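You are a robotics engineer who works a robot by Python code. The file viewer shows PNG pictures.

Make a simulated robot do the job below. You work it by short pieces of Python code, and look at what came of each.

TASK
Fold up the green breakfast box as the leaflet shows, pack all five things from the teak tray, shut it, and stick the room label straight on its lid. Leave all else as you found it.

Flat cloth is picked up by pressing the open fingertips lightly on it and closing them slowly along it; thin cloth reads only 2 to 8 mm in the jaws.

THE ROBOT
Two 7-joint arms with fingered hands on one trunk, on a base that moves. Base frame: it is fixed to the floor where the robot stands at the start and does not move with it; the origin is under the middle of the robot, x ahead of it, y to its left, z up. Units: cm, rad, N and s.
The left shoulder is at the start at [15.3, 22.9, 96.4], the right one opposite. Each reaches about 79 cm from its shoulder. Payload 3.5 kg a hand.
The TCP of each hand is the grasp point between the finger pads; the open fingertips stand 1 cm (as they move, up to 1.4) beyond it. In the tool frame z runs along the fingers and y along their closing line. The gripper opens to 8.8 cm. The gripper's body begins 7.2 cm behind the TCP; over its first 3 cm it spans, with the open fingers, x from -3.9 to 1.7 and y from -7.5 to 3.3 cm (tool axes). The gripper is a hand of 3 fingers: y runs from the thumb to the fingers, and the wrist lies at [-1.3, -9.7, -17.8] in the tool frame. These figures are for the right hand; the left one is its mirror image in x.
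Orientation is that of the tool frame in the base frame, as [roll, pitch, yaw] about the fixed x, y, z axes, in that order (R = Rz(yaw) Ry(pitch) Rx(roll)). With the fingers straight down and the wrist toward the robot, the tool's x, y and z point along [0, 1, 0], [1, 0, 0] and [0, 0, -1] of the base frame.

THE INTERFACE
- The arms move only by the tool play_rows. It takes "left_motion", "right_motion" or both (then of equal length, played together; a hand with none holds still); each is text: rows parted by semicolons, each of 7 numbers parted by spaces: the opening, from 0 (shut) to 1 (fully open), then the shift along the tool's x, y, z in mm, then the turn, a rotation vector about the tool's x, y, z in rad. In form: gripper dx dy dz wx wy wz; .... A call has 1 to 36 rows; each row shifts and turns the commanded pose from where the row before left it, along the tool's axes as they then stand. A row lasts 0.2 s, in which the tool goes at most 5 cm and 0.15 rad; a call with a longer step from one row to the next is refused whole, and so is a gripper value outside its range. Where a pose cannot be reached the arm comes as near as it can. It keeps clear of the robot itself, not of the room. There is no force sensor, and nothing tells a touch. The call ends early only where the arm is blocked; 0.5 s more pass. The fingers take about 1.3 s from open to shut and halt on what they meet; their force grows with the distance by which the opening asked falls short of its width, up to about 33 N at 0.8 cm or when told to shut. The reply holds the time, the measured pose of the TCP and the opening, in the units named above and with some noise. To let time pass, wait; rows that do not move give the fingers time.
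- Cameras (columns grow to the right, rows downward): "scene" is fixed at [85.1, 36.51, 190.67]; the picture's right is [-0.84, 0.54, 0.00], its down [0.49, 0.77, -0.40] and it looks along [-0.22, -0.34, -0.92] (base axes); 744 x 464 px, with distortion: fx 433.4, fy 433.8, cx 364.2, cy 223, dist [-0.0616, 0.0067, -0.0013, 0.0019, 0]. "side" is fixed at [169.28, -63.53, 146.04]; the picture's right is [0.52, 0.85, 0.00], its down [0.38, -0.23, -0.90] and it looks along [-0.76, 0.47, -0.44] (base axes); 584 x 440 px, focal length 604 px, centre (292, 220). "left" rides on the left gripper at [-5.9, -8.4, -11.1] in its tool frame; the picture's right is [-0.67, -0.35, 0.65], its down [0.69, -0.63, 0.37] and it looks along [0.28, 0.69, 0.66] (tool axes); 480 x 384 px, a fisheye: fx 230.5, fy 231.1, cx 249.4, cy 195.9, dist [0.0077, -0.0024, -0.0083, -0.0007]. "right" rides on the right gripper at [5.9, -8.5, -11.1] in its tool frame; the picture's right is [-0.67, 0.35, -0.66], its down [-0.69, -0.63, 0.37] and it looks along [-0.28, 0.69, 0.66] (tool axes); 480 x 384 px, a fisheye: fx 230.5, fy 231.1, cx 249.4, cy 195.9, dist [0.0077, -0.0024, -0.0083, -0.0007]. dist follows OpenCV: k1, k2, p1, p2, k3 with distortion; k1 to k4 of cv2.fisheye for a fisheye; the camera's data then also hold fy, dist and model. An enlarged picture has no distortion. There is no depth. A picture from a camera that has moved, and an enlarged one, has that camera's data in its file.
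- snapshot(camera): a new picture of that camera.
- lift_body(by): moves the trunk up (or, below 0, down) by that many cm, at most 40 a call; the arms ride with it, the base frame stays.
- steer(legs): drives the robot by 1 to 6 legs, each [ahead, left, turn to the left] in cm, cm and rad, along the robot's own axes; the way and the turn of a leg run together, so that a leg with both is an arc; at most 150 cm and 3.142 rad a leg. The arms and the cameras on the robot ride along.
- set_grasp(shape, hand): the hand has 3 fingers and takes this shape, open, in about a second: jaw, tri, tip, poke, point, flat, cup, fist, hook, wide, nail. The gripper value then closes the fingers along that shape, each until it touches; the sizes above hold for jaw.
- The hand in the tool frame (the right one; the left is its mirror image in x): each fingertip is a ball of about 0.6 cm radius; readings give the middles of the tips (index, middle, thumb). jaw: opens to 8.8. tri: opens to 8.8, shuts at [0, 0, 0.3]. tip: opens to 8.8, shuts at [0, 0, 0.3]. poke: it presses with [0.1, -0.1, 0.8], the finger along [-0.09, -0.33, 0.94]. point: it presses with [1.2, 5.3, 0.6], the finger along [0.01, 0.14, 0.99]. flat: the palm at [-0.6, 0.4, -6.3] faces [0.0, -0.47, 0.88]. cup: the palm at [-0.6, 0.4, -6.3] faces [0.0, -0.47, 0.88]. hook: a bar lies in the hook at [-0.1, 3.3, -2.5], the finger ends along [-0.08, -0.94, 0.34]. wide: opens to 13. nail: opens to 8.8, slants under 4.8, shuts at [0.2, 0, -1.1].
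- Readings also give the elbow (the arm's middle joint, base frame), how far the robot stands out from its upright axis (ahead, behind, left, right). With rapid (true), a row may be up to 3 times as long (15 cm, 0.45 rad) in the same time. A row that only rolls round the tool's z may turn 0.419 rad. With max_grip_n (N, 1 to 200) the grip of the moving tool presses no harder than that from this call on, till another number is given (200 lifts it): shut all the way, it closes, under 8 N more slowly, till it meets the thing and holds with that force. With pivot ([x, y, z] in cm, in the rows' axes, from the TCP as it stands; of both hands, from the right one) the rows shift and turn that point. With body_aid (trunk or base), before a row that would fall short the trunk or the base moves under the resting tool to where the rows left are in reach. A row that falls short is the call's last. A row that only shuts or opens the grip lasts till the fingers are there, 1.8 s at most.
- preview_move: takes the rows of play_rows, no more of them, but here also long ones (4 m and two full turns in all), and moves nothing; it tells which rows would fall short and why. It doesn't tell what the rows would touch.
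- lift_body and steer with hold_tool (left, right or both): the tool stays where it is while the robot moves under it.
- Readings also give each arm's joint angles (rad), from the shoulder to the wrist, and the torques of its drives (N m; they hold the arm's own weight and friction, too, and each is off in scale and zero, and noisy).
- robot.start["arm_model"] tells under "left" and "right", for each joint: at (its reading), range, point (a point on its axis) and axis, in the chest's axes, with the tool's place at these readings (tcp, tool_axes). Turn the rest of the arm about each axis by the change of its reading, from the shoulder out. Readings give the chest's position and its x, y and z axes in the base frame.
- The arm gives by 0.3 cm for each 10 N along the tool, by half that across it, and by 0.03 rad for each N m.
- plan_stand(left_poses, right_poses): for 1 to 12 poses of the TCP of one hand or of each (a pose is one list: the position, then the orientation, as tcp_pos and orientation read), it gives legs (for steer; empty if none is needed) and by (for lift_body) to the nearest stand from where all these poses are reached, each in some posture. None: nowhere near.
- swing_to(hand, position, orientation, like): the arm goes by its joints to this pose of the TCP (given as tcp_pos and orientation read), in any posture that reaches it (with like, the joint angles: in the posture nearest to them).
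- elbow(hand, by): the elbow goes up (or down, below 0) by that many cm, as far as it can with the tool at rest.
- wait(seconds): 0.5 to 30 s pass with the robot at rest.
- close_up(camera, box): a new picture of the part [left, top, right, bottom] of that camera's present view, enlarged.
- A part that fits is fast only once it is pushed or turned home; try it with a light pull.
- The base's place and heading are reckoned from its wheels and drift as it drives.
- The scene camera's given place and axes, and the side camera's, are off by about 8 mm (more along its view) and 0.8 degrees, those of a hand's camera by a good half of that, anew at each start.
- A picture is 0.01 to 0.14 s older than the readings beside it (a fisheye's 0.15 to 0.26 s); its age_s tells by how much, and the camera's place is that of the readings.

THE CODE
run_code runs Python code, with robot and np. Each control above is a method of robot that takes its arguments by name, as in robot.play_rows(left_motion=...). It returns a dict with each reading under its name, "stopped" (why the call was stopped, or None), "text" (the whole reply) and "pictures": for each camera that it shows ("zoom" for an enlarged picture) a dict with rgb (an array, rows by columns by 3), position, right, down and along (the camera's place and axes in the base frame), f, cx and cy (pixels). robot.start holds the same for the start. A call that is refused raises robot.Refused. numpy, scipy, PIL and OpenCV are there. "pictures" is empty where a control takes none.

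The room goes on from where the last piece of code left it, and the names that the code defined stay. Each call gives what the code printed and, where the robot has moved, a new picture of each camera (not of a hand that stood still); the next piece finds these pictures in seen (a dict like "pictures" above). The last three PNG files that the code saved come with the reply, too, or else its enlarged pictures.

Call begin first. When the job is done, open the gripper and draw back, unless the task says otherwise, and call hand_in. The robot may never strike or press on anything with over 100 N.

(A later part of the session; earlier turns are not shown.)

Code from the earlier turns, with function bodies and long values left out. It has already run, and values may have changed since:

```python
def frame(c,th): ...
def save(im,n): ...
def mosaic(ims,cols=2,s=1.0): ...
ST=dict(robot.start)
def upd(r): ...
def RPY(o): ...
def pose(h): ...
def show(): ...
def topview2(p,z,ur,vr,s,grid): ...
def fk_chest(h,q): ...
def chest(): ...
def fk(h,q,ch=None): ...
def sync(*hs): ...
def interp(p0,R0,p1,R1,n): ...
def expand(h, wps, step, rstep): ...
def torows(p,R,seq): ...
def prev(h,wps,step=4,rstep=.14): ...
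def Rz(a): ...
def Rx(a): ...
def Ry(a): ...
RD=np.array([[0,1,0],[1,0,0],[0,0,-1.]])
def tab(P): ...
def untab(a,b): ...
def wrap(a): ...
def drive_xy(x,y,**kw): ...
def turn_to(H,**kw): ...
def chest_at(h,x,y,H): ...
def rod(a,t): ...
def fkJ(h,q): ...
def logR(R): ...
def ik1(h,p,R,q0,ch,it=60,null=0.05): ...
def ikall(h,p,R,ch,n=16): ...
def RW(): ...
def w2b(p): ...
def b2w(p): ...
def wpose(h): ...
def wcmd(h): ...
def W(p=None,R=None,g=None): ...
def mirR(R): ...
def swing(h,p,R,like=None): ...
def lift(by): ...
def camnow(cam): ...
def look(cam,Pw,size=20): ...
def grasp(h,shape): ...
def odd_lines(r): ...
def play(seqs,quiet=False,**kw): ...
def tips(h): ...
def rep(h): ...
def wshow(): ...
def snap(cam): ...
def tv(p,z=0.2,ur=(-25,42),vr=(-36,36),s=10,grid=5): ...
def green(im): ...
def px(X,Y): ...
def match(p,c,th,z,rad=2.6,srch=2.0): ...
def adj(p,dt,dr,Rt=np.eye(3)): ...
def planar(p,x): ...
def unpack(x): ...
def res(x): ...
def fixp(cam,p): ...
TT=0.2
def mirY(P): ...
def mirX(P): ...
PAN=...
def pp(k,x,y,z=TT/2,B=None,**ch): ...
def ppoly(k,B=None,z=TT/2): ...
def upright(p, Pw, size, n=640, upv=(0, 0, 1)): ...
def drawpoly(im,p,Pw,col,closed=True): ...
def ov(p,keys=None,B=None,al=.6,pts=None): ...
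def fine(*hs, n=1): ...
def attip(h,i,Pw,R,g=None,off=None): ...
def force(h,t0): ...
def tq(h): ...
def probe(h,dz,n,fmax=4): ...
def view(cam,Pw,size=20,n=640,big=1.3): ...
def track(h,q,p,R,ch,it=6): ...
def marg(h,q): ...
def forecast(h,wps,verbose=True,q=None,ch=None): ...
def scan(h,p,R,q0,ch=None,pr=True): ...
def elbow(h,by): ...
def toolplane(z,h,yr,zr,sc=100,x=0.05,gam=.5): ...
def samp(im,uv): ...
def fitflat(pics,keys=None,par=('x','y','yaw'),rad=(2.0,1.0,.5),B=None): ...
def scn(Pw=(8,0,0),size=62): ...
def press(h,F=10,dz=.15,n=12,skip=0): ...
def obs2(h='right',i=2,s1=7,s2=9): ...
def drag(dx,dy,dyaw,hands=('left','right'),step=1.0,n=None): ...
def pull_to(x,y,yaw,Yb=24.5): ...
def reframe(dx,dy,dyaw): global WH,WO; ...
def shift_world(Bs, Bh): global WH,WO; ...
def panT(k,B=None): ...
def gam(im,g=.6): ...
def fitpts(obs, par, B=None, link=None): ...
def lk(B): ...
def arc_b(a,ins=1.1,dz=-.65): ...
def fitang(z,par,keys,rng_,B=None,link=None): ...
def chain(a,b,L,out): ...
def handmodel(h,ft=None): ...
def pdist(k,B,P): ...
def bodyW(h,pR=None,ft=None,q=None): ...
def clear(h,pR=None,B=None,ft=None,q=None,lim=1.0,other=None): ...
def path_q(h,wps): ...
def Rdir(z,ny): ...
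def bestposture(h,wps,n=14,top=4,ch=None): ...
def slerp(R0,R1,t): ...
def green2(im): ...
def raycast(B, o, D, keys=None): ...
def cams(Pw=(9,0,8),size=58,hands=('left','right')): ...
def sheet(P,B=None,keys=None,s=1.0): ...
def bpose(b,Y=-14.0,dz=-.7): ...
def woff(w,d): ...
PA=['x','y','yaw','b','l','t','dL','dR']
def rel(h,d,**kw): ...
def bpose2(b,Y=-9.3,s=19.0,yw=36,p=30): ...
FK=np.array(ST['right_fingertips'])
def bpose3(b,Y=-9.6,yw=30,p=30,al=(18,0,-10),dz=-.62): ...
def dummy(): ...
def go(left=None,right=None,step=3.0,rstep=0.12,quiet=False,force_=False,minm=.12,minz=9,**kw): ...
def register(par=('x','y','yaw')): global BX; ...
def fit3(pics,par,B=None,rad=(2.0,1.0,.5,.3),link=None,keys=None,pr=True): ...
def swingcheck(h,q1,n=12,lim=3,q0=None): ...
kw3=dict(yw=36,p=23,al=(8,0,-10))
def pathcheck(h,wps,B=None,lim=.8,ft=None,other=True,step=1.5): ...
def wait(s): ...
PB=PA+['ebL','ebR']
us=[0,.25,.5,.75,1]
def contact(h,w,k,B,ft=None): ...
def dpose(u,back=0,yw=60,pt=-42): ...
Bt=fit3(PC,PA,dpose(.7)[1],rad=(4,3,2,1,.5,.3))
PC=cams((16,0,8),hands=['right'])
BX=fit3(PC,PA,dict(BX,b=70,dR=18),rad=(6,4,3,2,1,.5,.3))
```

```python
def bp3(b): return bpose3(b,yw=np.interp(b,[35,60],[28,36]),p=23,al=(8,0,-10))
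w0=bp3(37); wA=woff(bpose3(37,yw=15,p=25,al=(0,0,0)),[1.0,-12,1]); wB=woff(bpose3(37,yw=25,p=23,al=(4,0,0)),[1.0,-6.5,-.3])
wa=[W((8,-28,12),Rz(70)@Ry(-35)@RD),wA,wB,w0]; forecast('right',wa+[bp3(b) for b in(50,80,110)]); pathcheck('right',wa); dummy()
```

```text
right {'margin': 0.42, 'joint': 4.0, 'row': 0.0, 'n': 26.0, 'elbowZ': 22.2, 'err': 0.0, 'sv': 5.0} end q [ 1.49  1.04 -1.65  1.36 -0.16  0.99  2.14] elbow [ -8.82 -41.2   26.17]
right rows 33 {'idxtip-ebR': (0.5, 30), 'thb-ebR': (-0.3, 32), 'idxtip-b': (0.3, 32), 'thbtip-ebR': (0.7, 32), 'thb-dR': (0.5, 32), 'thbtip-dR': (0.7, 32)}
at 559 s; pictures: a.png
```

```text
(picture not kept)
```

```python
go(right=wa[:2],quiet=True); fine('right'); go(right=wa[2:],step=1.5,quiet=True)
go(right=[bp3(b) for b in range(40,109,4)],step=1.0,quiet=True); wait(8)
go(right=[bp3(b) for b in range(104,59,-4)],step=1.0,quiet=True); wait(2)
PC=cams(hands=['right','left']); BX=fit3(PC,PB,dict(BX,b=85,l=0),rad=(6,4,3,2,1,.5,.3)); save(sheet(PC[:2]),'a.png')
```

```text
x=4.56 y=0.44 yaw=2.6(0.1) b=81.2(0.2) l=0.9(0.3) t=1.9(0.4) dL=2.3(0.5) dR=21.8(0.8) ebL=2.5(0.8) ebR=2.2(0.7) | n [96, 94, 99, 70] med 0.073
at 586 s; pictures: scene, right, side, a.png
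```

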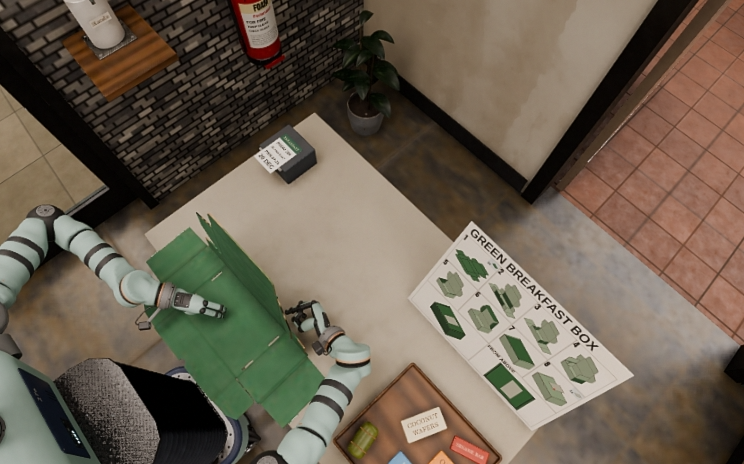

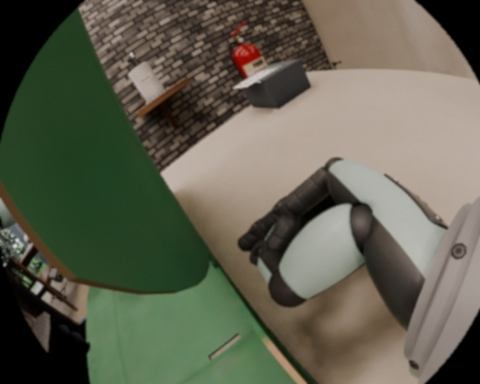

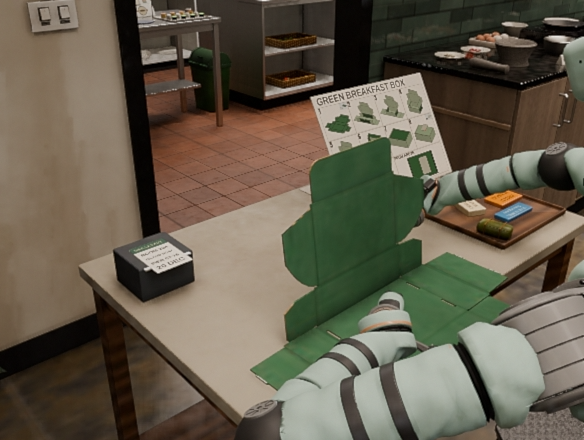

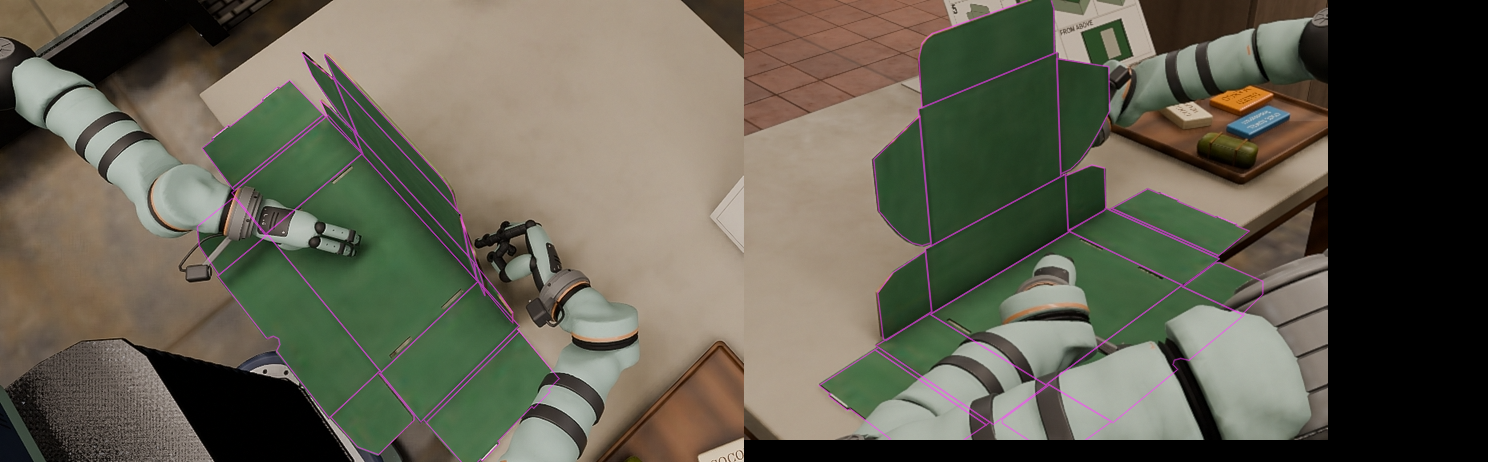

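```python
FJ=np.array([[.5,.7,.3],[-.9,.7,.3],[0,-.8,.3]]); FO=np.array([[.55,2.2,.35],[-.9,2.2,.35],[0,-2.3,.35]])
def ppinch(k,xy,zdir,ysign,B=None,up_=0,g=None,**ch):
    # pinch panel k at flat point xy; tool z along zdir (flat coords), tool y along the panel's inner normal * ysign
    Bq=dict(B or BX,**ch); R,t=panT(k,Bq); z=R@np.r_[zdir,0]; z/=np.linalg.norm(z); Rt=Rdir(z,R[:,2]*ysign)
    return W(R@np.r_[xy,TT/2]+t-z*(.3+up_),Rt,g)
for roll in(0,25,45):
    zd=[-np.cos(np.radians(roll)),np.sin(np.radians(roll))]
    wp=[ppinch('dR',(27.0,-15.9),zd,-1,up_=6)]+[ppinch('dR',(27.0,-15.9),zd,-1,dR=a,b=85) for a in(22,0,-25)]
    print(roll); rs_=bestposture('right',wp,10,2)
    for a,w_ in zip((22,0,-25),wp[1:]): print('    ',clear('right',w_,dict(BX,dR=a,b=85),FJ,None,.8))
dummy()
```

```text
0
  start [ 2.57  0.92 -2.17  1.62 -1.68  1.34 -2.2 ] end [ 2.28  1.12 -2.01  1.67 -1.47  0.84 -2.93] margin 0.07 elbowZ 45 sv 7.8
  start [ 2.32  1.02 -1.78  1.63 -2.01  1.65 -2.28] end [ 2.03  1.17 -1.64  1.68 -1.74  1.07 -2.94] margin 0.07 elbowZ 40 sv 9.1
     {'idxtip-dR': -0.0, 'midtip-dR': 0.0, 'thb-dR': 0.4, 'thbtip-dR': 0.1}
     {'idxtip-dR': -0.0, 'midtip-dR': -0.0, 'thb-dR': 0.4, 'thbtip-dR': 0.1}
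     {'idxtip-dR': 0.0, 'midtip-dR': 0.0, 'thb-dR': 0.4, 'thbtip-dR': 0.1}
25
  start [ 1.47  1.15 -0.68  1.87  1.87 -1.9   2.07] end [ 1.27  0.92 -0.49  1.5   2.03 -1.65  0.89] margin 0.48 elbowZ 23 sv 10.8
  start [ 1.77  1.31 -1.12  1.88  1.87 -1.56  1.98] end [ 1.5   1.13 -0.96  1.51  2.2  -1.29  0.72] margin 0.47 elbowZ 30 sv 10.0
     {'idxtip-dR': -0.0, 'midtip-dR': -0.0, 'thb-dR': 0.4, 'thbtip-dR': 0.1}
     {'idxtip-dR': -0.0, 'midtip-dR': -0.0, 'thb-dR': 0.4, 'thbtip-dR': 0.1}
     {'idxtip-dR': 0.0, 'midtip-dR': 0.0, 'thb-dR': 0.4, 'thbtip-dR': 0.1}
45
  start [ 1.14  1.31 -0.48  2.02  1.68 -1.4   1.99] end [ 1.21  0.95 -0.52  1.38  2.3  -1.48  0.77] margin 0.38 elbowZ 22 sv 9.8
  start [ 1.58  1.53 -1.09  2.04  1.68 -1.02  1.95] end [ 1.44  1.15 -1.    1.39  2.56 -1.17  0.52] margin 0.30 elbowZ 28 sv 6.9
     {'idxtip-dR': 0.0, 'midtip-dR': 0.0, 'thb-dR': 0.4, 'thbtip-dR': 0.1}
     {'idxtip-dR': 0.0, 'midtip-dR': 0.0, 'thb-dR': 0.4, 'thbtip-dR': 0.1}
     {'idxtip-dR': 0.0, 'midtip-dR': 0.0, 'thb-dR': 0.4, 'thbtip-dR': 0.1}
at 586 s; pictures: a.png
```

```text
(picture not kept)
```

```python
w1=woff(bpose3(60,yw=22,p=25,al=(0,0,0)),[1,-13,1]); go(right=[w1,W((10,-33,24),Rz(60)@Ry(-20)@RD)],quiet=True); grasp('right','jaw'); sync('right'); go(right=W(g=.5),quiet=True)
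zd=[-np.cos(np.radians(20)),np.sin(np.radians(20))]; PXY=(26.9,-15.9)
pre=woff(ppinch('dR',PXY,zd,-1,up_=7),[-3,-6,0])
q1,e,_,_=track('right',[1.7,1.28,-1.05,1.85,1.87,-1.6,2.0],pre[0],pre[1],chest(),40); print(q1,e); swingcheck('right',q1,16,4); dummy()
```

```text
right jaw [[0.34, 4.68, 0.33], [-0.91, 4.34, 0.37], [0.03, -4.83, 0.17]] 7.98
[ 1.71  1.45 -1.02  1.93  1.99 -1.67  1.89] 2.95110562224397e-14
swing tcp range [  9.3  -32.97  24.23] [ 22.71 -23.01  39.5 ] {}
at 595 s; pictures: scene, right, side, a.png
```

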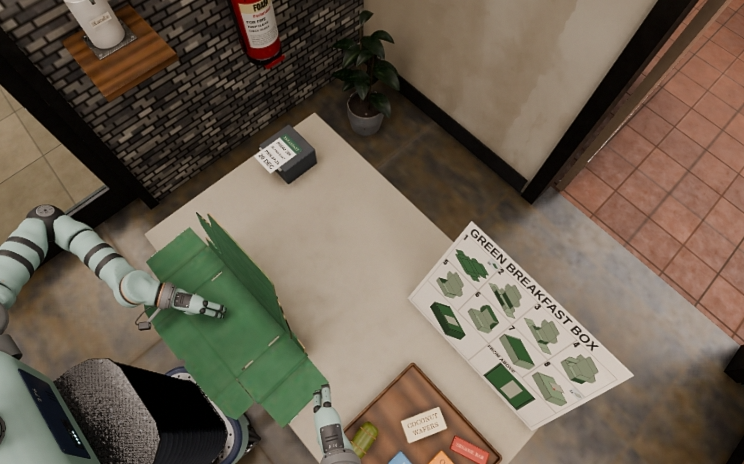

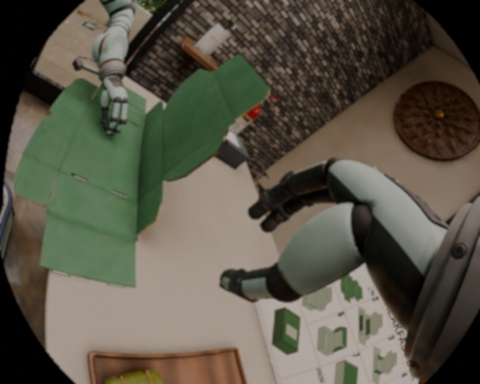

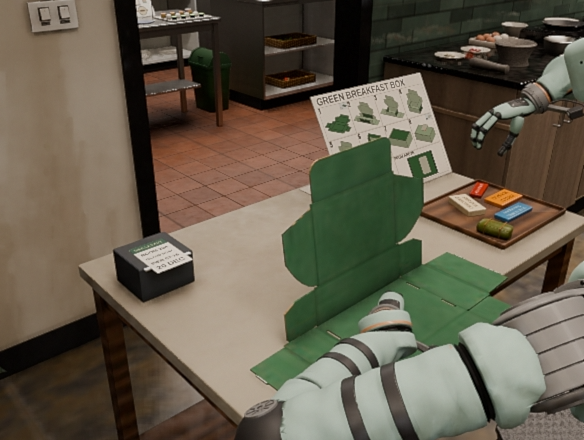

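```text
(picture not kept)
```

```python
def swingW(h,w,like): swing(h,b2w(w[0]),RW().T@w[1],like)
swingW('right',pre,q1); go(right=[ppinch('dR',PXY,zd,-1,up_=4,g=.45)],quiet=True); fine('right')
go(right=ppinch('dR',PXY,zd,-1),step=1.5,quiet=True); go(right=W(g=0),max_grip_n=20); print(ST['right_fingertips'])
i1=view('right',wpose('right')[0],12,440)['rgb']
go(right=[ppinch('dR',PXY,zd,-1,dR=a) for a in(15,8,0,-8,-18)],step=1,rstep=.07,quiet=True); print(ST['right_fingertips'])
PC=cams(hands=['right']); Bt=fit3(PC,PA,dict(BX,dR=-10)); save(mosaic([gam(i1),gam(view('right',wpose('right')[0],12,440)['rgb']),ov(view('scene',(15,-8,18),28,440),B=Bt)],3),'a.png')
```

```text
right swing None [ 11.16 -22.9   26.21] [ 1.77  1.48 -1.07  1.95  2.01 -1.66  1.89] elbow [-16.6  -47.23  36.89]
right at [ 14.13 -15.01  19.26] err [-0.02 -0.22 -0.16] rot [-0.003, 0.004, 0.004] w 0.0 tips [[14.72, -14.58, 19.0], [14.34, -15.76, 18.68], [13.58, -14.67, 19.0]] q [ 1.73  1.2  -1.16  1.91  1.78 -1.62  2.07]
[[0.51, 0.45, 0.36], [-0.76, 0.52, 0.31], [0.04, -0.59, 0.36]]
[[0.51, 0.45, 0.36], [-0.96, 0.39, 0.28], [0.04, -0.59, 0.36]]
x=4.47 y=0.43 yaw=2.5(0.1) b=79.3(0.5) l=1.0(0.7) t=-0.0(0.6) dL=0.8(0.6) dR=-9.8(0.9) | n [90, 92, 56] med 0.049
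at 610 s; pictures: scene, right, side, a.png
```

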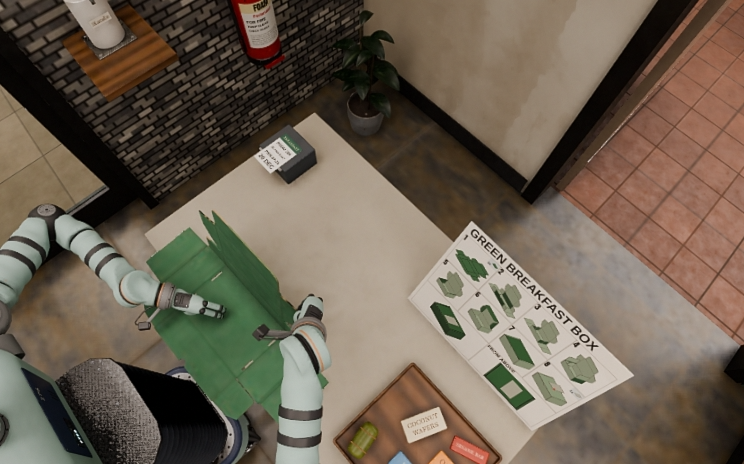

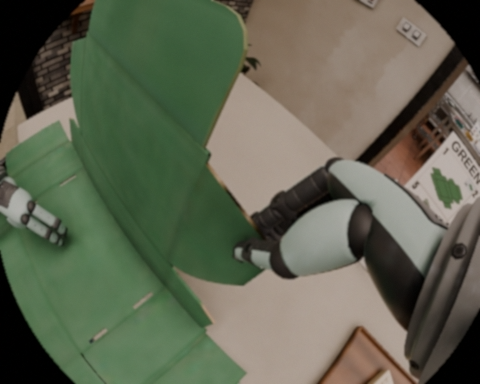

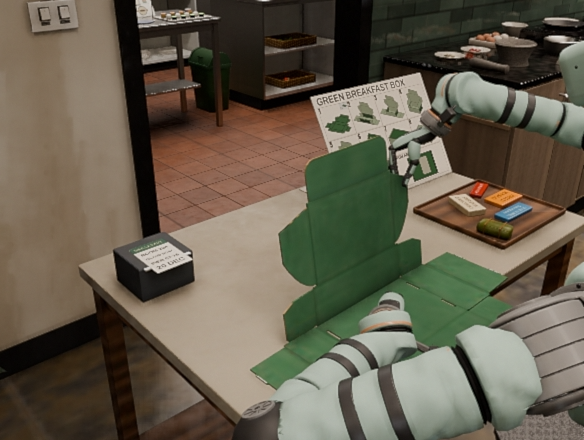

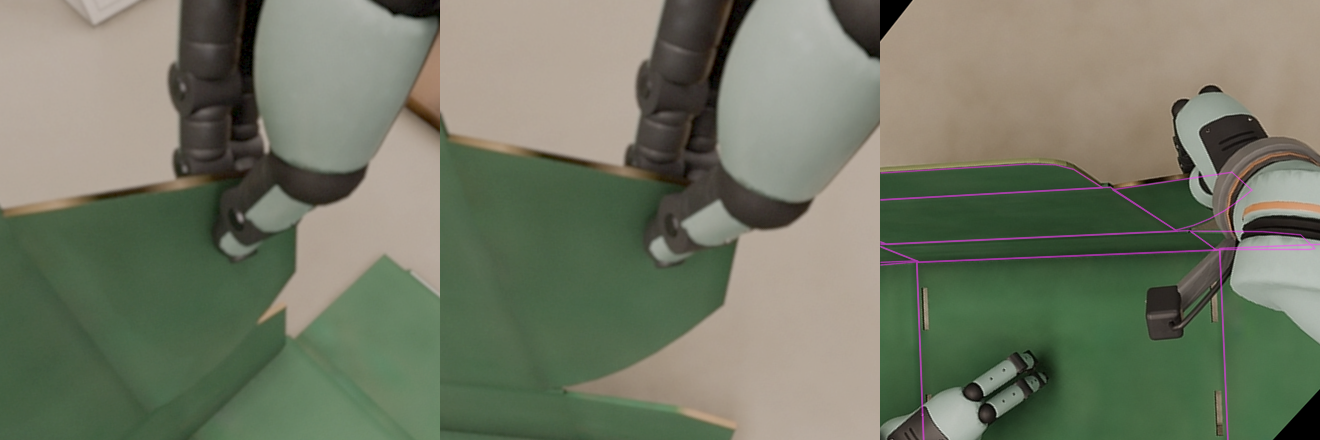

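```python
wait(15); go(right=[ppinch('dR',PXY,zd,-1,dR=a) for a in(-10,-3)],step=1,rstep=.07,quiet=True)
go(right=W(g=.5),quiet=True,max_grip_n=200); go(right=[ppinch('dR',PXY,zd,-1,dR=0,up_=5),woff(ppinch('dR',PXY,zd,-1,dR=0,up_=5),[-3,-8,0])],quiet=True); wait(1)
PC=cams(hands=['right','left']); BX=fit3(PC,PB,dict(BX,dR=0)); save(sheet(PC[:2]),'a.png')
```

```text
x=4.48 y=0.47 yaw=2.5(0.1) b=81.5(0.5) l=0.6(0.7) t=-0.1(0.6) dL=0.9(0.6) dR=-2.8(0.6) ebL=1.7(1.0) ebR=0.9(0.6) | n [90, 99, 72, 66] med 0.066
at 632 s; pictures: scene, right, side, a.png
```

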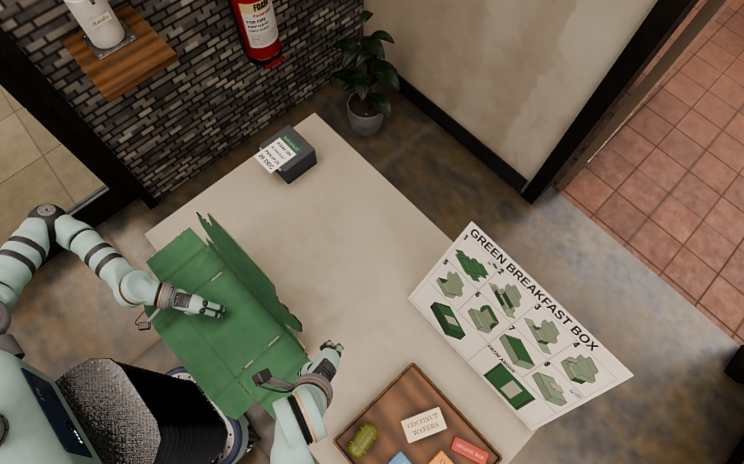

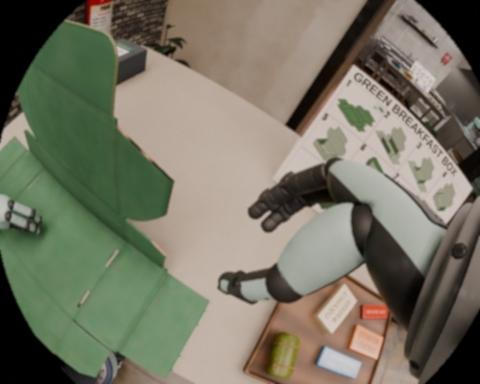

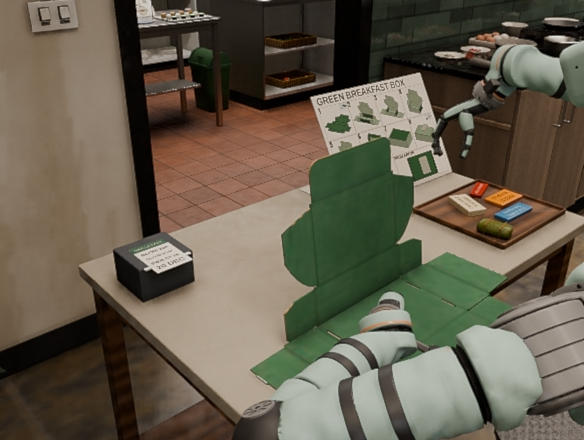

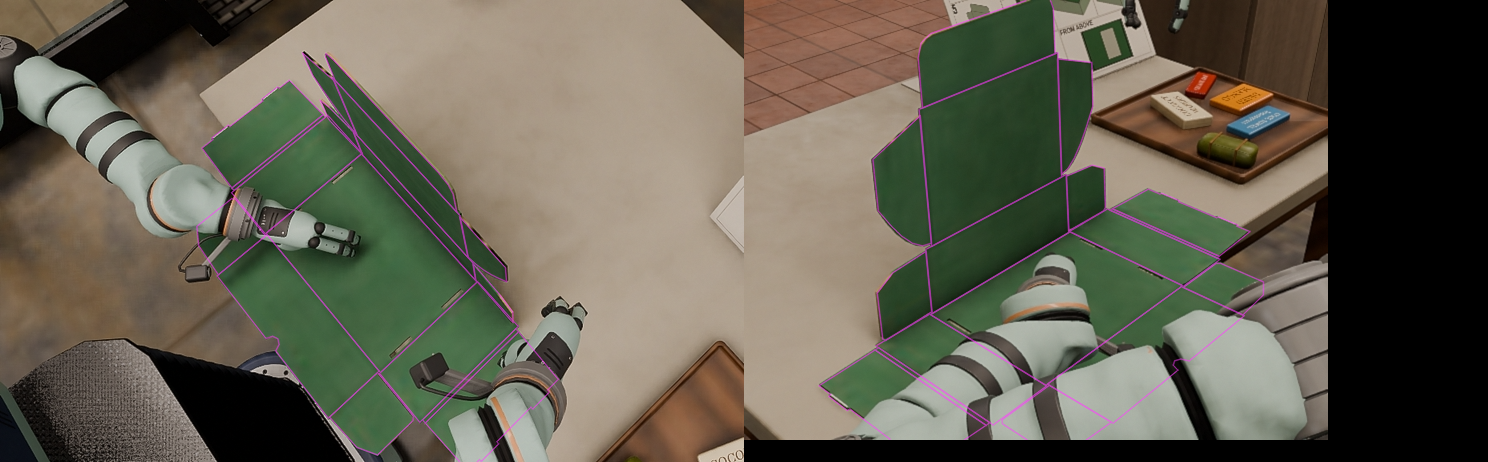

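```python
go(right=W((9,-32,20),Rz(60)@Ry(-20)@RD),quiet=True); grasp('right','poke'); sync('right')
Rp=RW().T@bpose3(95,**kw3)[1]; pre=W((10,-27,13),Rp); qB,e,_,_=track('right',[1.4,1.3,-1.5,1.3,-.4,1.4,2.2],pre[0],pre[1],chest(),40); print(qB); swingcheck('right',qB,16,3)
swingW('right',pre,qB)
w0=bp3(72); wA=woff(bpose3(72,yw=25,p=25,al=(0,0,0)),[1.2,-12.5,1]); wB=woff(bpose3(72,yw=34,p=23,al=(4,0,0)),[1.2,-6.5,0])
pathcheck('right',[wA,wB,w0]); go(right=[wA],quiet=True); fine('right'); go(right=[wB,w0],step=1.5,quiet=True)
go(right=[bp3(b) for b in list(range(76,113,4))+[114]],step=1.0,quiet=True); wait(14)
go(right=[bp3(b) for b in range(110,69,-4)],step=1.0,quiet=True); wait(2)
PC=cams(hands=['right','left']); BX=fit3(PC,PB,dict(BX,b=88,l=0)); save(sheet(PC[:2]),'a.png')
```

```text
right poke [[0.08, 0.32, 0.32], [-0.74, -0.24, -3.55], [0.93, 0.05, -3.36]] 0.0
[ 1.42  1.32 -1.51  1.18 -0.5   1.58  2.1 ]
swing tcp range [  8.77 -40.85  13.  ] [ 26.63 -26.48  23.41] {}
right swing None [ 10.03 -26.97  12.91] [ 1.39  1.33 -1.47  1.2  -0.52  1.57  2.12] elbow [-14.43 -47.16  28.13]
right rows 17 {'thb-ebR': (0.0, 16), 'idxtip-b': (0.7, 16), 'thb-dR': (0.6, 16)}
x=4.51 y=0.43 yaw=2.5(0.1) b=95.4(0.6) l=-0.5(0.9) t=-21.7(1.1) dL=0.9(0.8) dR=-3.6(0.9) ebL=1.5(0.7) ebR=-0.2(0.5) | n [120, 73, 73, 54] med 0.046
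at 668 s; pictures: scene, right, side, a.png
```

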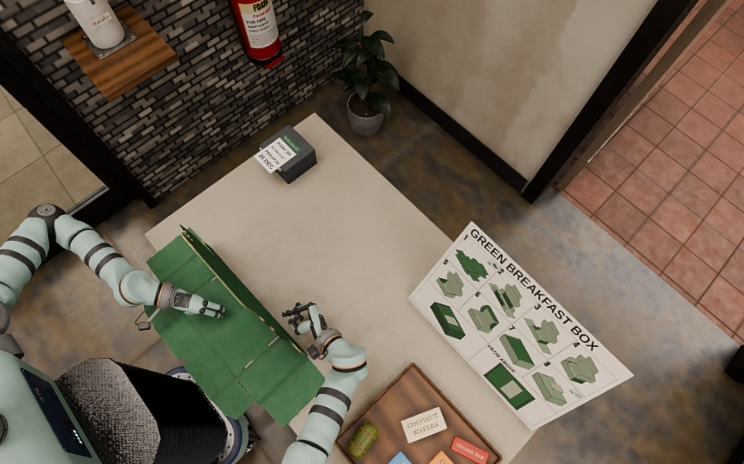

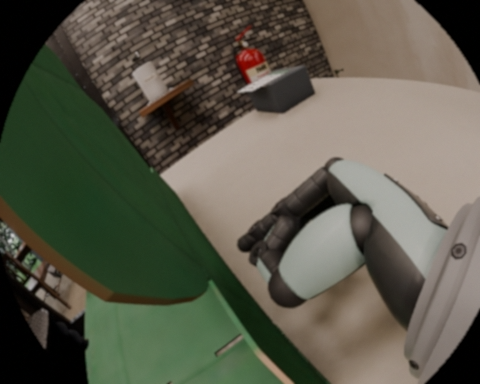

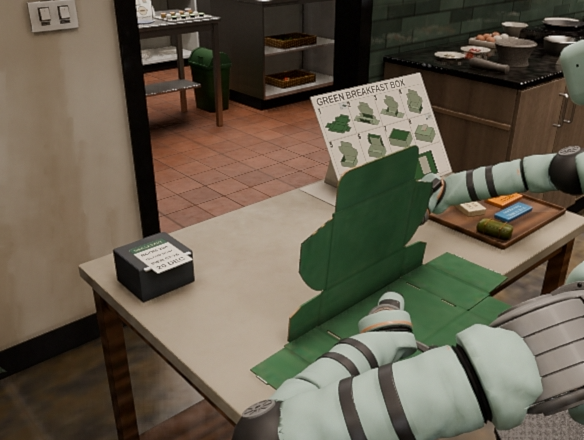

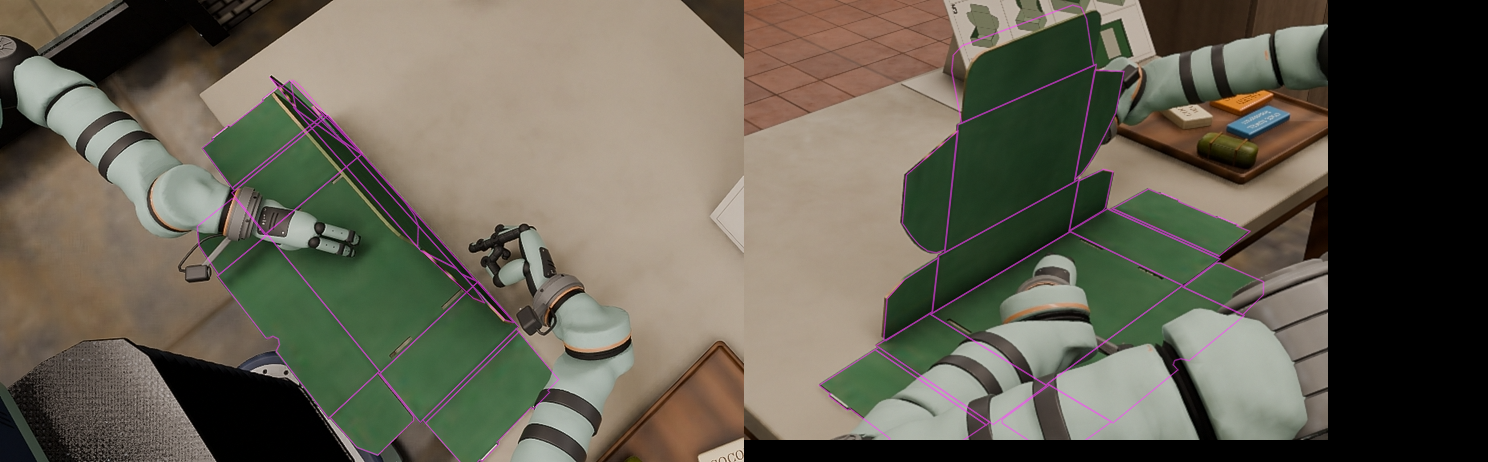

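```python
BX['t']=0.
w1=woff(bpose3(70,yw=25,p=25,al=(0,0,0)),[1,-13,1]); go(right=[w1,W((4,-27,13),Rz(70)@Ry(-35)@RD)],quiet=True)
def lpush(b,back=0):
    R=Rz(62)@Ry(-48)@RD; w=attip('right',0,pp('l',21.0,-10.5,TT+.62,b=b),R,off=FK[0])
    B=dict(BX,b=b); n,P,r=bodyW('right',w,FK); d=min((pdist(k,B,P)*np.sign(((P-panT(k,B)[1])@panT(k,B)[0])[:,2])-r)[pdist(k,B,P)<3].min(initial=9) for k in('l','dR'))
    return woff(w,[d-back,0,0])
wp=[lpush(95,2.5),lpush(95),lpush(90),lpush(85)]; forecast('right',wp); pathcheck('right',wp[:1]); print([contact('right',lpush(b),k,dict(BX,b=b),FK) for b in(95,85) for k in('l','dR')])
go(right=wp[0],quiet=True); fine('right'); go(right=wp[1:],step=.5,quiet=True); wait(1); go(right=lpush(95,2.5),step=1,quiet=True); wait(1)
PA=['x','y','yaw','b','l','dL','dR']; PB=PA+['ebL','ebR']
PC=cams(hands=['right','left']); BX=fit3(PC,PB,dict(BX,b=87,l=0)); save(sheet(PC[:2]),'a.png')
```

```text
right {'margin': 0.43, 'joint': 4.0, 'row': 5.0, 'n': 9.0, 'elbowZ': 22.4, 'err': 0.0, 'sv': 7.1} end q [ 1.1   1.26 -1.05  1.87  0.08  0.28  1.14] elbow [-15.83 -47.66  23.02]
right rows 12 {}
[('mid', 0.2, array([ 24.55, -11.9 ])), ('mid', -0.01, array([ 24.55, -11.85])), ('idxtip', 0.12, array([ 20.99, -10.5 ])), ('mid', -0.0, array([ 24.53, -11.87]))]
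x=4.48 y=0.41 yaw=2.6(0.1) b=83.9(0.5) l=0.3(0.7) dL=0.2(0.7) dR=-2.4(0.6) ebL=1.4(0.6) ebR=-0.2(0.6) | n [88, 99, 59, 69] med 0.060
at 684 s; pictures: scene, right, side, a.png
```

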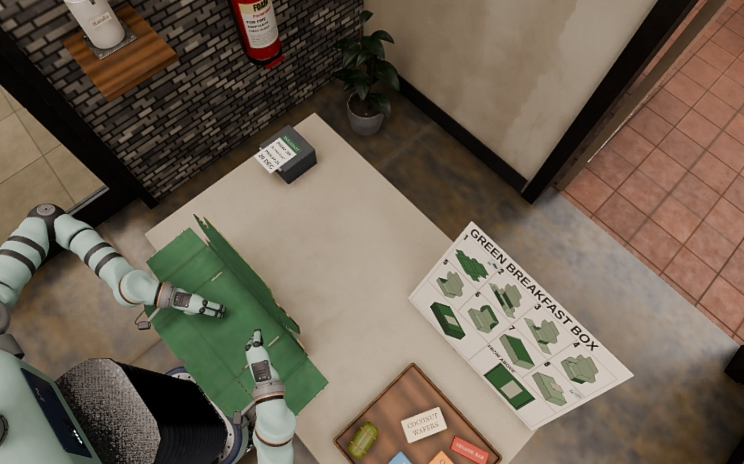

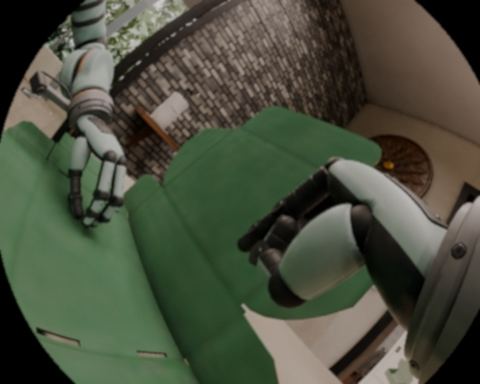

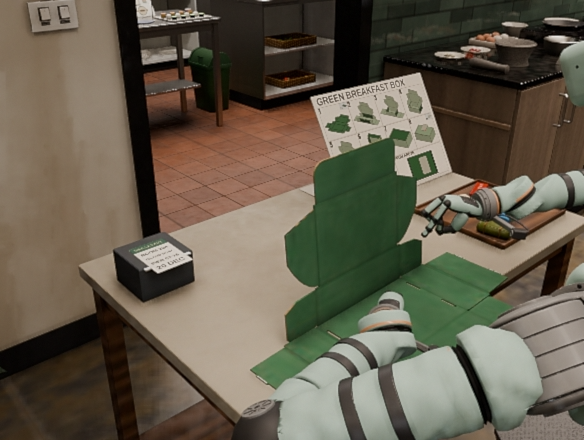

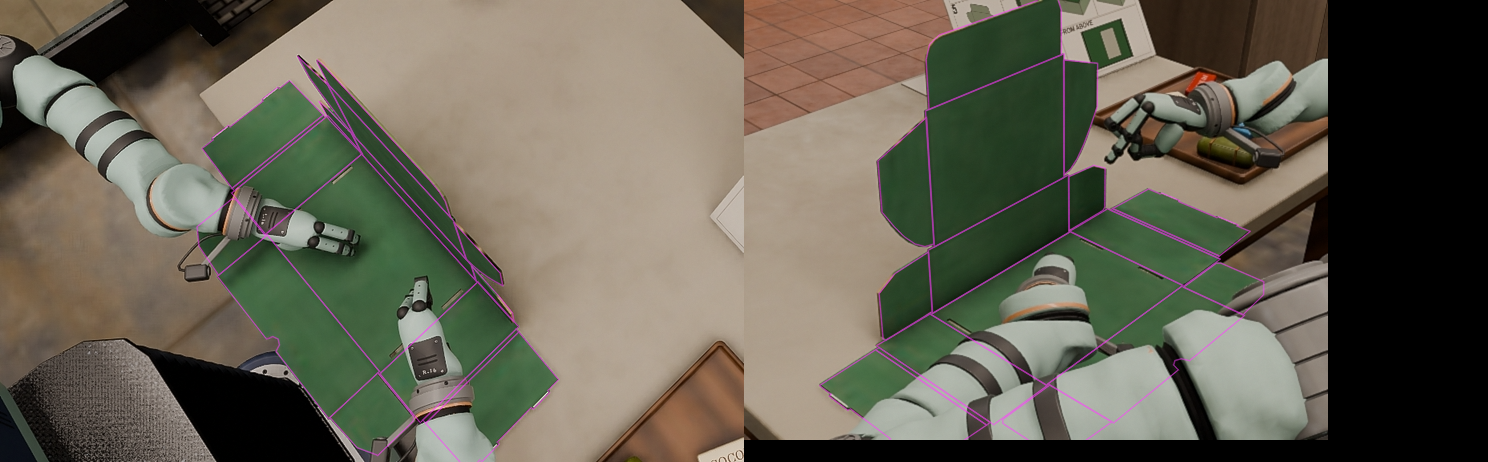

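```python
rel('left',[0,0,4]); sync('left'); go(left=W(g=1),quiet=True); go(left=W(g=.7),quiet=True); print(ST['left_fingertips'])
def hold(h,xy,yaw=80,F=11,pitch=-1,g=None):
    sg=1 if h=='left' else -1; R=Rz(BX['yaw'])@Rz(-sg*yaw)@Ry(pitch)@RD; P=pp('base',*xy)*[1,1,0]
    w=[W(P+[0,0,max(4,min(wcmd(h)[0][2],13))],R,g),W(P+[0,0,1.55],R)]; go(**{h:w},quiet=True); fine(h); press(h,F,.15)
hold('left',(1.2,6.0)); print(clear('left',None,None,None,np.array(ST['left_joint angles']),1.5))
go(right=W((-2,-26,18),Rz(80)@Ry(-10)@RD),quiet=True); grasp('right','hook'); sync('right'); FH=np.array(ST['right_fingertips'])
def fpose(f,ins=1.2,Y=-6.0,dz=-.65):
    R=Rz(BX['yaw']+180)@Ry(np.interp(f,[0,60,115],[28,28,18]))@RD
    return attip('right',0,pp('f',-15.64+ins,Y,dz,f=f),R,off=FH[0])
fs=[0,20,45,70,90,105,118]; wp=[woff(fpose(0,-2.5),[0,0,12]),fpose(-5,-2.5),fpose(-5)]+[fpose(f) for f in fs]
rs_=bestposture('right',wp,12,3); oth=bodyW('left',None,None,np.array(ST['left_joint angles']))
for f,w_ in zip(fs,wp[3:]): print(f,clear('right',w_,dict(BX,f=f),FH,None,1.0,oth), clear('left',None,dict(BX,f=f),None,np.array(ST['left_joint angles']),1.0).keys()-{'idxtip-base','midtip-base','thbtip-base','idxtip-table','midtip-table','thbtip-table'})
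dummy()
```

```text
[[-0.5, 3.56, 0.31], [0.88, 3.72, 0.29], [-0.03, -3.71, 0.15]]
left press [-0.92  0.6  12.07] cmd z 0.35 tips z [0.87 0.9  0.79]
{'idxtip-base': 0.1, 'midtip-base': 0.1, 'thb-base': 1.3, 'thbtip-base': -0.0, 'idxtip-table': 0.3, 'midtip-table': 0.3, 'thb-table': 1.5, 'thbtip-table': 0.2}
right hook [[0.72, 2.85, -1.28], [-0.94, 3.32, -0.69], [4.12, 4.13, -3.68]] 3.97
  start [ 1.66  0.76 -1.17  2.29 -1.98  1.93  1.21] end [ 1.66  0.69 -1.35  1.67 -1.89  1.9   0.65] margin 0.22 elbowZ 22 sv 11.5
  start [ 2.39  0.78 -1.91  2.29 -1.3   1.07  1.27] end [ 2.14  0.63 -2.01  1.67 -1.17  1.33  0.63] margin 0.22 elbowZ 41 sv 7.1
  start [ 1.96  0.83 -1.47  2.29 -1.7   1.54  1.31] end [ 1.88  0.7  -1.64  1.67 -1.57  1.62  0.69] margin 0.22 elbowZ 30 sv 10.8
0 {'idx-f': -0.2, 'idxtip-f': 0.0, 'mid-f': 0.1, 'midtip-f': 0.8, 'thbtip-f': 0.6} set()
20 {'idx-f': 0.3, 'idxtip-f': 0.0, 'mid-f': 0.6, 'midtip-f': 0.8, 'thb-f': 0.9, 'thbtip-f': 0.7} set()
45 {'idx-f': 0.9, 'idxtip-f': 0.0, 'midtip-f': 0.7, 'thb-f': 1.0} set()
70 {'idxtip-f': 0.1, 'midtip-f': 0.5} set()
90 {'idxtip-f': 0.0, 'midtip-f': 0.3} set()
105 {'idxtip-f': 0.0, 'midtip-f': 0.1} set()
118 {'idxtip-f': 0.0, 'midtip-f': -0.0} set()
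at 704 s; pictures: scene, right, left, side, a.png
```

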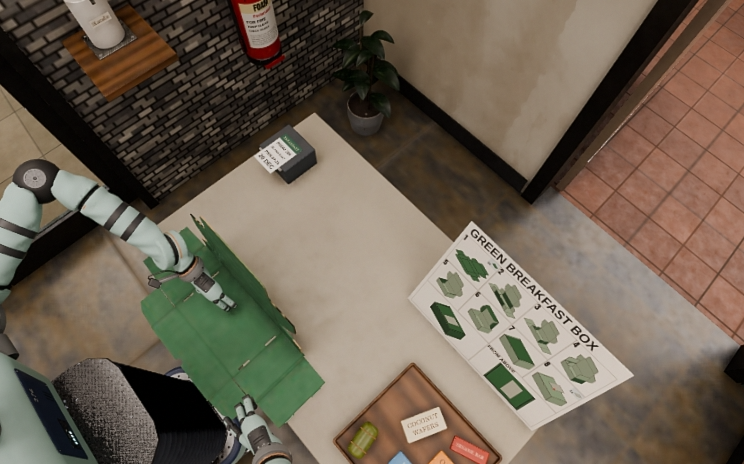

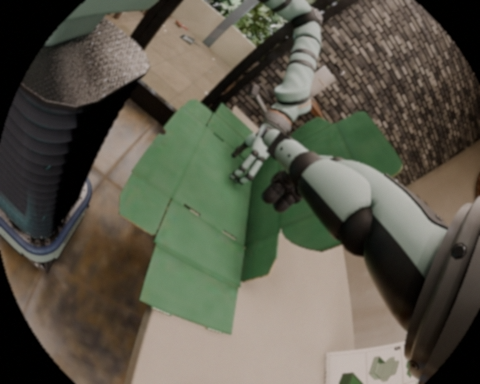

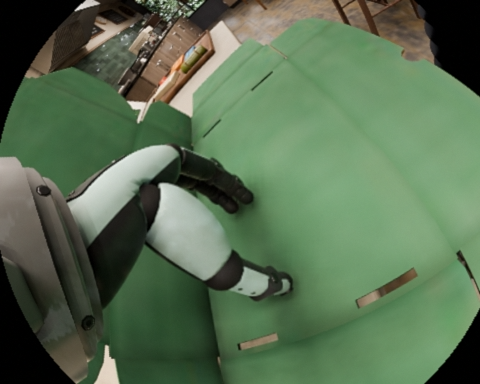

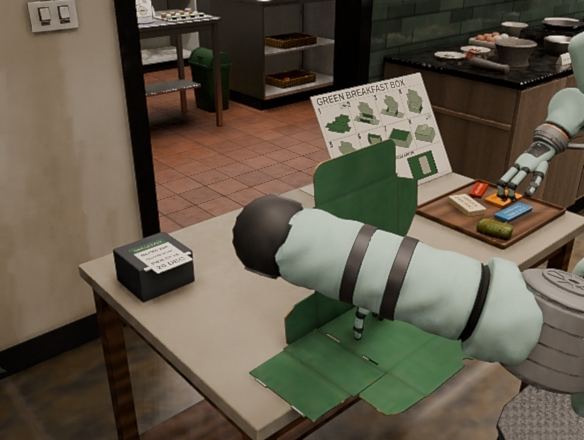

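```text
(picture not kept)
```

```python
BX=fit3(cams(hands=['right','left']),PB+['f'])
wa=[W((-8,-18,14),Rz(130)@Ry(15)@RD),woff(fpose(0,-2.5),[0,0,7]),fpose(-7,-2.5)]
forecast('right',wa+[fpose(f) for f in fs]); pathcheck('right',wa+[fpose(-7)])
go(right=wa,quiet=True); fine('right'); go(right=[fpose(-7)]+[fpose(f) for f in range(0,117,6)]+[fpose(116)],step=1.0)
PC=cams(hands=['right','left']); Bt=fit3(PC,['x','y','yaw','f','b'],dict(BX,f=116)); save(sheet(PC,Bt),'a.png')
```

```text
x=3.94 y=1.22 yaw=2.4(0.1) b=84.4(0.7) l=-0.0(0.9) dL=-0.0(1.1) dR=-2.1(0.6) ebL=3.5(0.7) ebR=1.7(0.6) f=0.2(0.3) | n [90, 62, 108, 58] med 0.074
right {'margin': 0.18, 'joint': 4.0, 'row': 12.0, 'n': 28.0, 'elbowZ': 31.4, 'err': 0.0, 'sv': 10.7} end q [ 1.92  0.68 -1.7   1.68 -1.5   1.56  0.72] elbow [ -3.78 -28.13  35.62]
right rows 30 {'idx-f': (0.6, 29), 'mid-f': (0.7, 29), 'thb-f': (0.3, 29), 'thbtip-f': (0.2, 29)}
right at [ 1.34 -3.91  6.21] err [-0.21  0.26  0.24] rot [-0.003, 0.002, -0.002] w 4.01 tips [[-1.6, -4.57, 6.69], [-1.93, -3.16, 6.04], [-3.42, -8.24, 8.33]] q [ 1.93  0.7  -1.66  1.72 -1.52  1.58  0.76]
x=4.21 y=1.02 yaw=3.4(0.1) f=116.3(1.5) b=84.5(0.1) | n [73, 65, 19, 75] med 0.050
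at 715 s; pictures: scene, right, side, a.png
```

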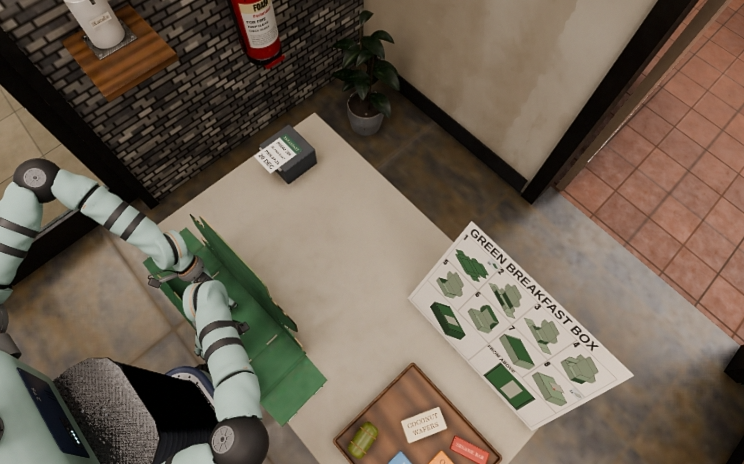

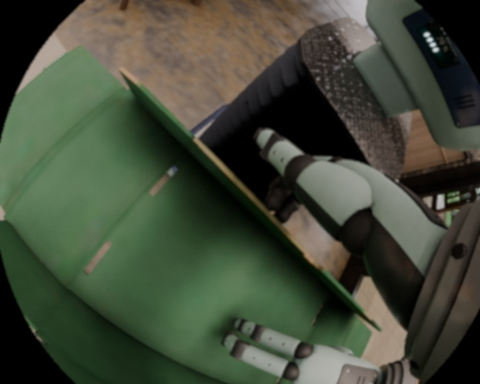

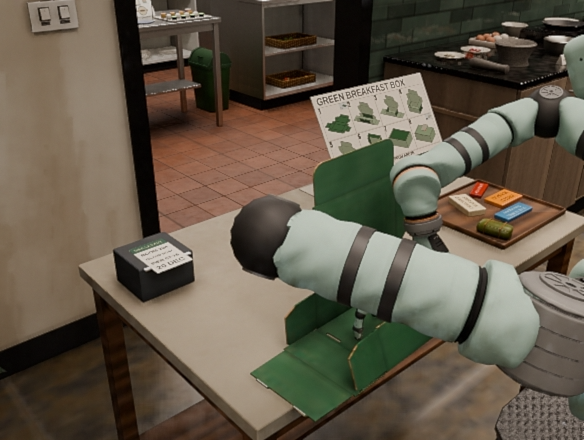

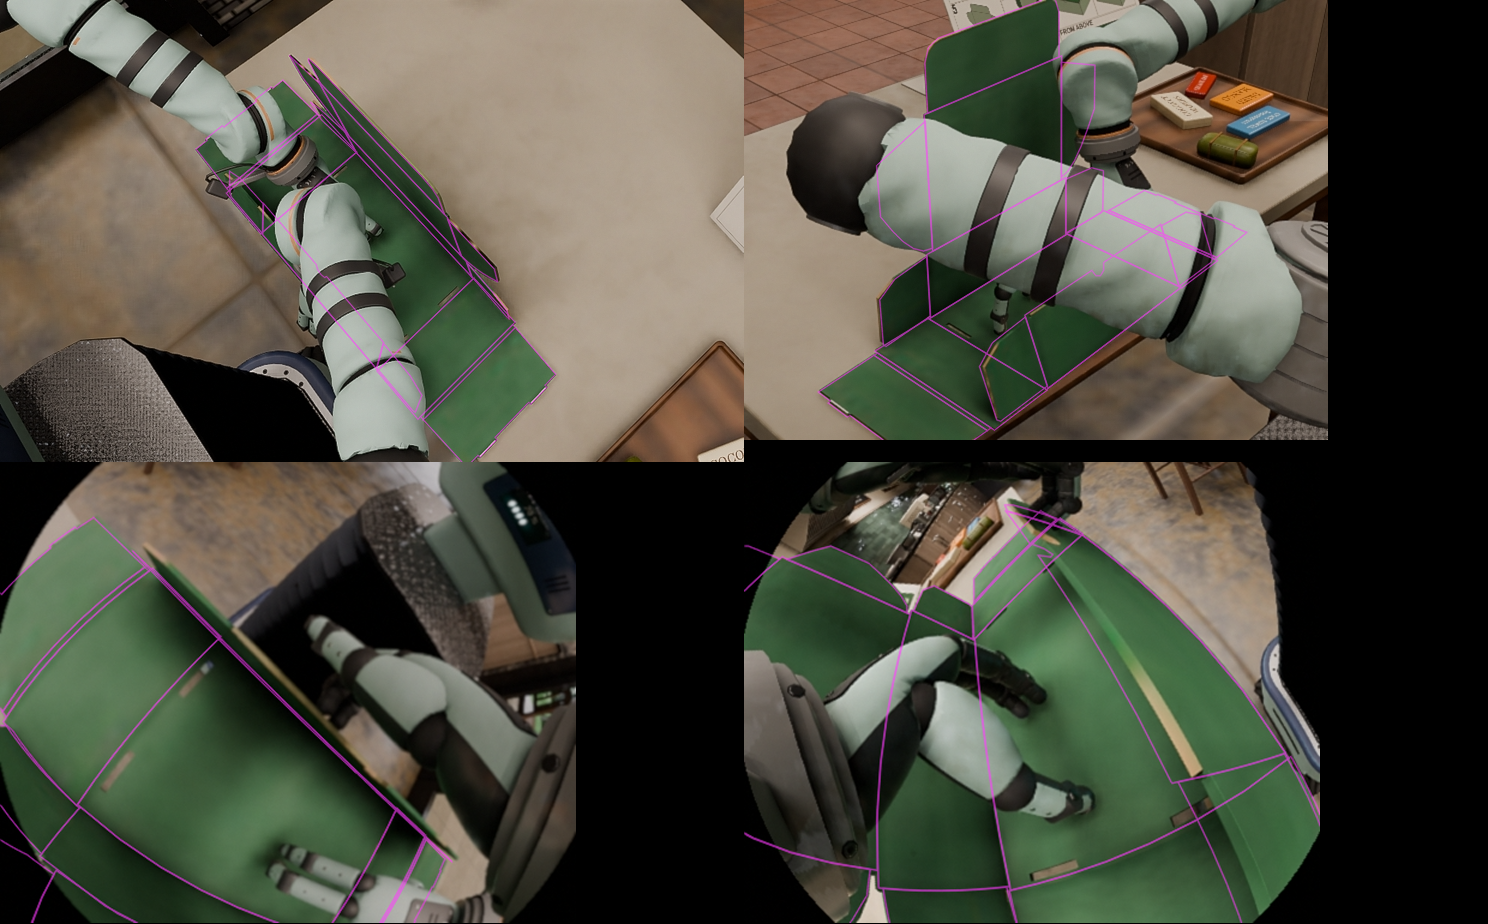

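```python
import inspect
print(BX); print(Bt); print(PAN)
dummy()
```

```text
{'base': 0.0, 'f': 0.2297943702000462, 'b': 84.36381737834866, 'l': -0.03186839670805292, 't': 0.0, 'ebL': 3.4517188198051825, 'efL': 0.0, 'dL': -0.024617437229696112, 'sL': 0.0, 'pL': 0.0, 'iL': 0.0, 'ebR': 1.7355317629555758, 'efR': 0.0, 'dR': -2.1229298912395382, 'sR': 0.0, 'pR': 0.0, 'iR': 0.0, 'x': 3.941762098366768, 'y': 1.2164587276533059, 'yaw': 2.4233689303512813, 'pit': 0}
{'base': 0.0, 'f': 116.2689569646843, 'b': 84.47731927437505, 'l': -0.03186839670805292, 't': 0.0, 'ebL': 3.4517188198051825, 'efL': 0.0, 'dL': -0.024617437229696112, 'sL': 0.0, 'pL': 0.0, 'iL': 0.0, 'ebR': 1.7355317629555758, 'efR': 0.0, 'dR': -2.1229298912395382, 'sR': 0.0, 'pR': 0.0, 'iR': 0.0, 'x': 4.212439855654744, 'y': 1.0172551568424337, 'yaw': 3.375024933274051, 'pit': 0}
{'base': (None, None, None, [(-7.91, -12.3), (7.91, -12.3), (7.91, 12.3), (-7.91, 12.3)]), 'f': ('base', (-7.91, 0), (0, 1, 0), [(-7.91, -12.05), (-15.64, -12.05), (-15.64, -1.05), (-14.9, -0.7), (-14.6, 0), (-14.9, 0.7), (-15.64, 1.05), (-15.64, 12.05), (-7.91, 12.05)]), 'b': ('base', (7.91, 0), (0, -1, 0), [(7.91, -12.05), (15.68, -12.05), (15.68, 12.05), (7.91, 12.05)]), 'l': ('b', (15.68, 0), (0, -1, 0), [(15.68, -11.15), (31.18, -11.25), (31.18, 11.25), (15.68, 11.15)]), 't': ('l', (31.18, 0), (0, -1, 0), [(31.18, -10.75), (36.45, -10.75), (37.86, -10.16), (38.45, -8.75), (38.45, 8.75), (37.86, 10.16), (36.45, 10.75), (31.18, 10.75)]), 'ebL': ('b', (0, 12.05), (1, 0, 0), [(8.15, 12.05), (8.15, 19.1), (8.5, 19.5), (13.9, 19.5), (15.15, 17.1), (15.45, 12.05)]), 'efL': ('f', (0, 12.05), (1, 0, 0), [(-8.15, 12.05), (-8.15, 19.1), (-8.5, 19.5), (-13.9, 19.5), (-15.15, 17.1), (-15.45, 12.05)]), 'dL': ('l', (0, 11.15), (1, 0, 0), [(16.05, 11.15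), (16.3, 12.5), (17.2, 13.9), (18.6, 15.3), (20.3, 16.6), (22.55, 18.1), (28.1, 18.1), (30.45, 11.15)]), 'sL': ('base', (0, 12.3), (1, 0, 0), [(-8.02, 12.3), (-8.02, 20.23), (8.02, 20.23), (8.02, 12.3)]), 'pL': ('sL', (0, 20.23), (1, 0, 0), [(-7.6, 20.23), (-7.6, 20.75), (7.6, 20.75), (7.6, 20.23)]), 'iL': ('pL', (0, 20.75), (1, 0, 0), [(-7.6, 20.75), (-7.33, 28.48), (-5.55, 28.48), (-5.5, 28.8), (-2.8, 28.8), (-2.75, 28.48), (2.75, 28.48), (2.8, 28.8), (5.5, 28.8), (5.55, 28.48), (7.33, 28.48), (7.6, 20.75)]), 'ebR': ('b', (0, -12.05), (-1, 0, 0), [(8.15, -12.05), (8.15, -19.1), (8.5, -19.5), (13.9, -19.5), (15.15, -17.1), (15.45, -12.05)]), 'efR': ('f', (0, -12.05), (-1, 0, 0), [(-8.15, -12.05), (-8.15, -19.1), (-8.5, -19.5), (-13.9, -19.5), (-15.15, -17.1), (-15.45, -12.05)]), 'dR': ('l', (0, -11.15), (-1, 0, 0), [(16.05, -11.15), (16.3, -12.5), (17.2, -13.9), (18.6, -15.3), (20.3, -16.6), (22.55, -18.1), (28.1, -18.1), (30.45, -11.15)]), 'sR': ('base', (0, -12.3), (-1, 0, 0), [(-8.02, -12.3), (-8.02, -20.23), (8.02, -20.23), (8.02, -12.3)]), 'pR': ('sR', (0, -20.23), (-1, 0, 0), [(-7.6, -20.23), (-7.6, -20.75), (7.6, -20.75), (7.6, -20.23)]), 'iR': ('pR', (0, -20.75), (-1, 0, 0), [(-7.6, -20.75), (-7.33, -28.48), (-5.55, -28.48), (-5.5, -28.8), (-2.8, -28.8), (-2.75, -28.48), (2.75, -28.48), (2.8, -28.8), (5.5, -28.8), (5.55, -28.48), (7.33, -28.48), (7.6, -20.75)])}
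at 715 s; pictures: a.png
```

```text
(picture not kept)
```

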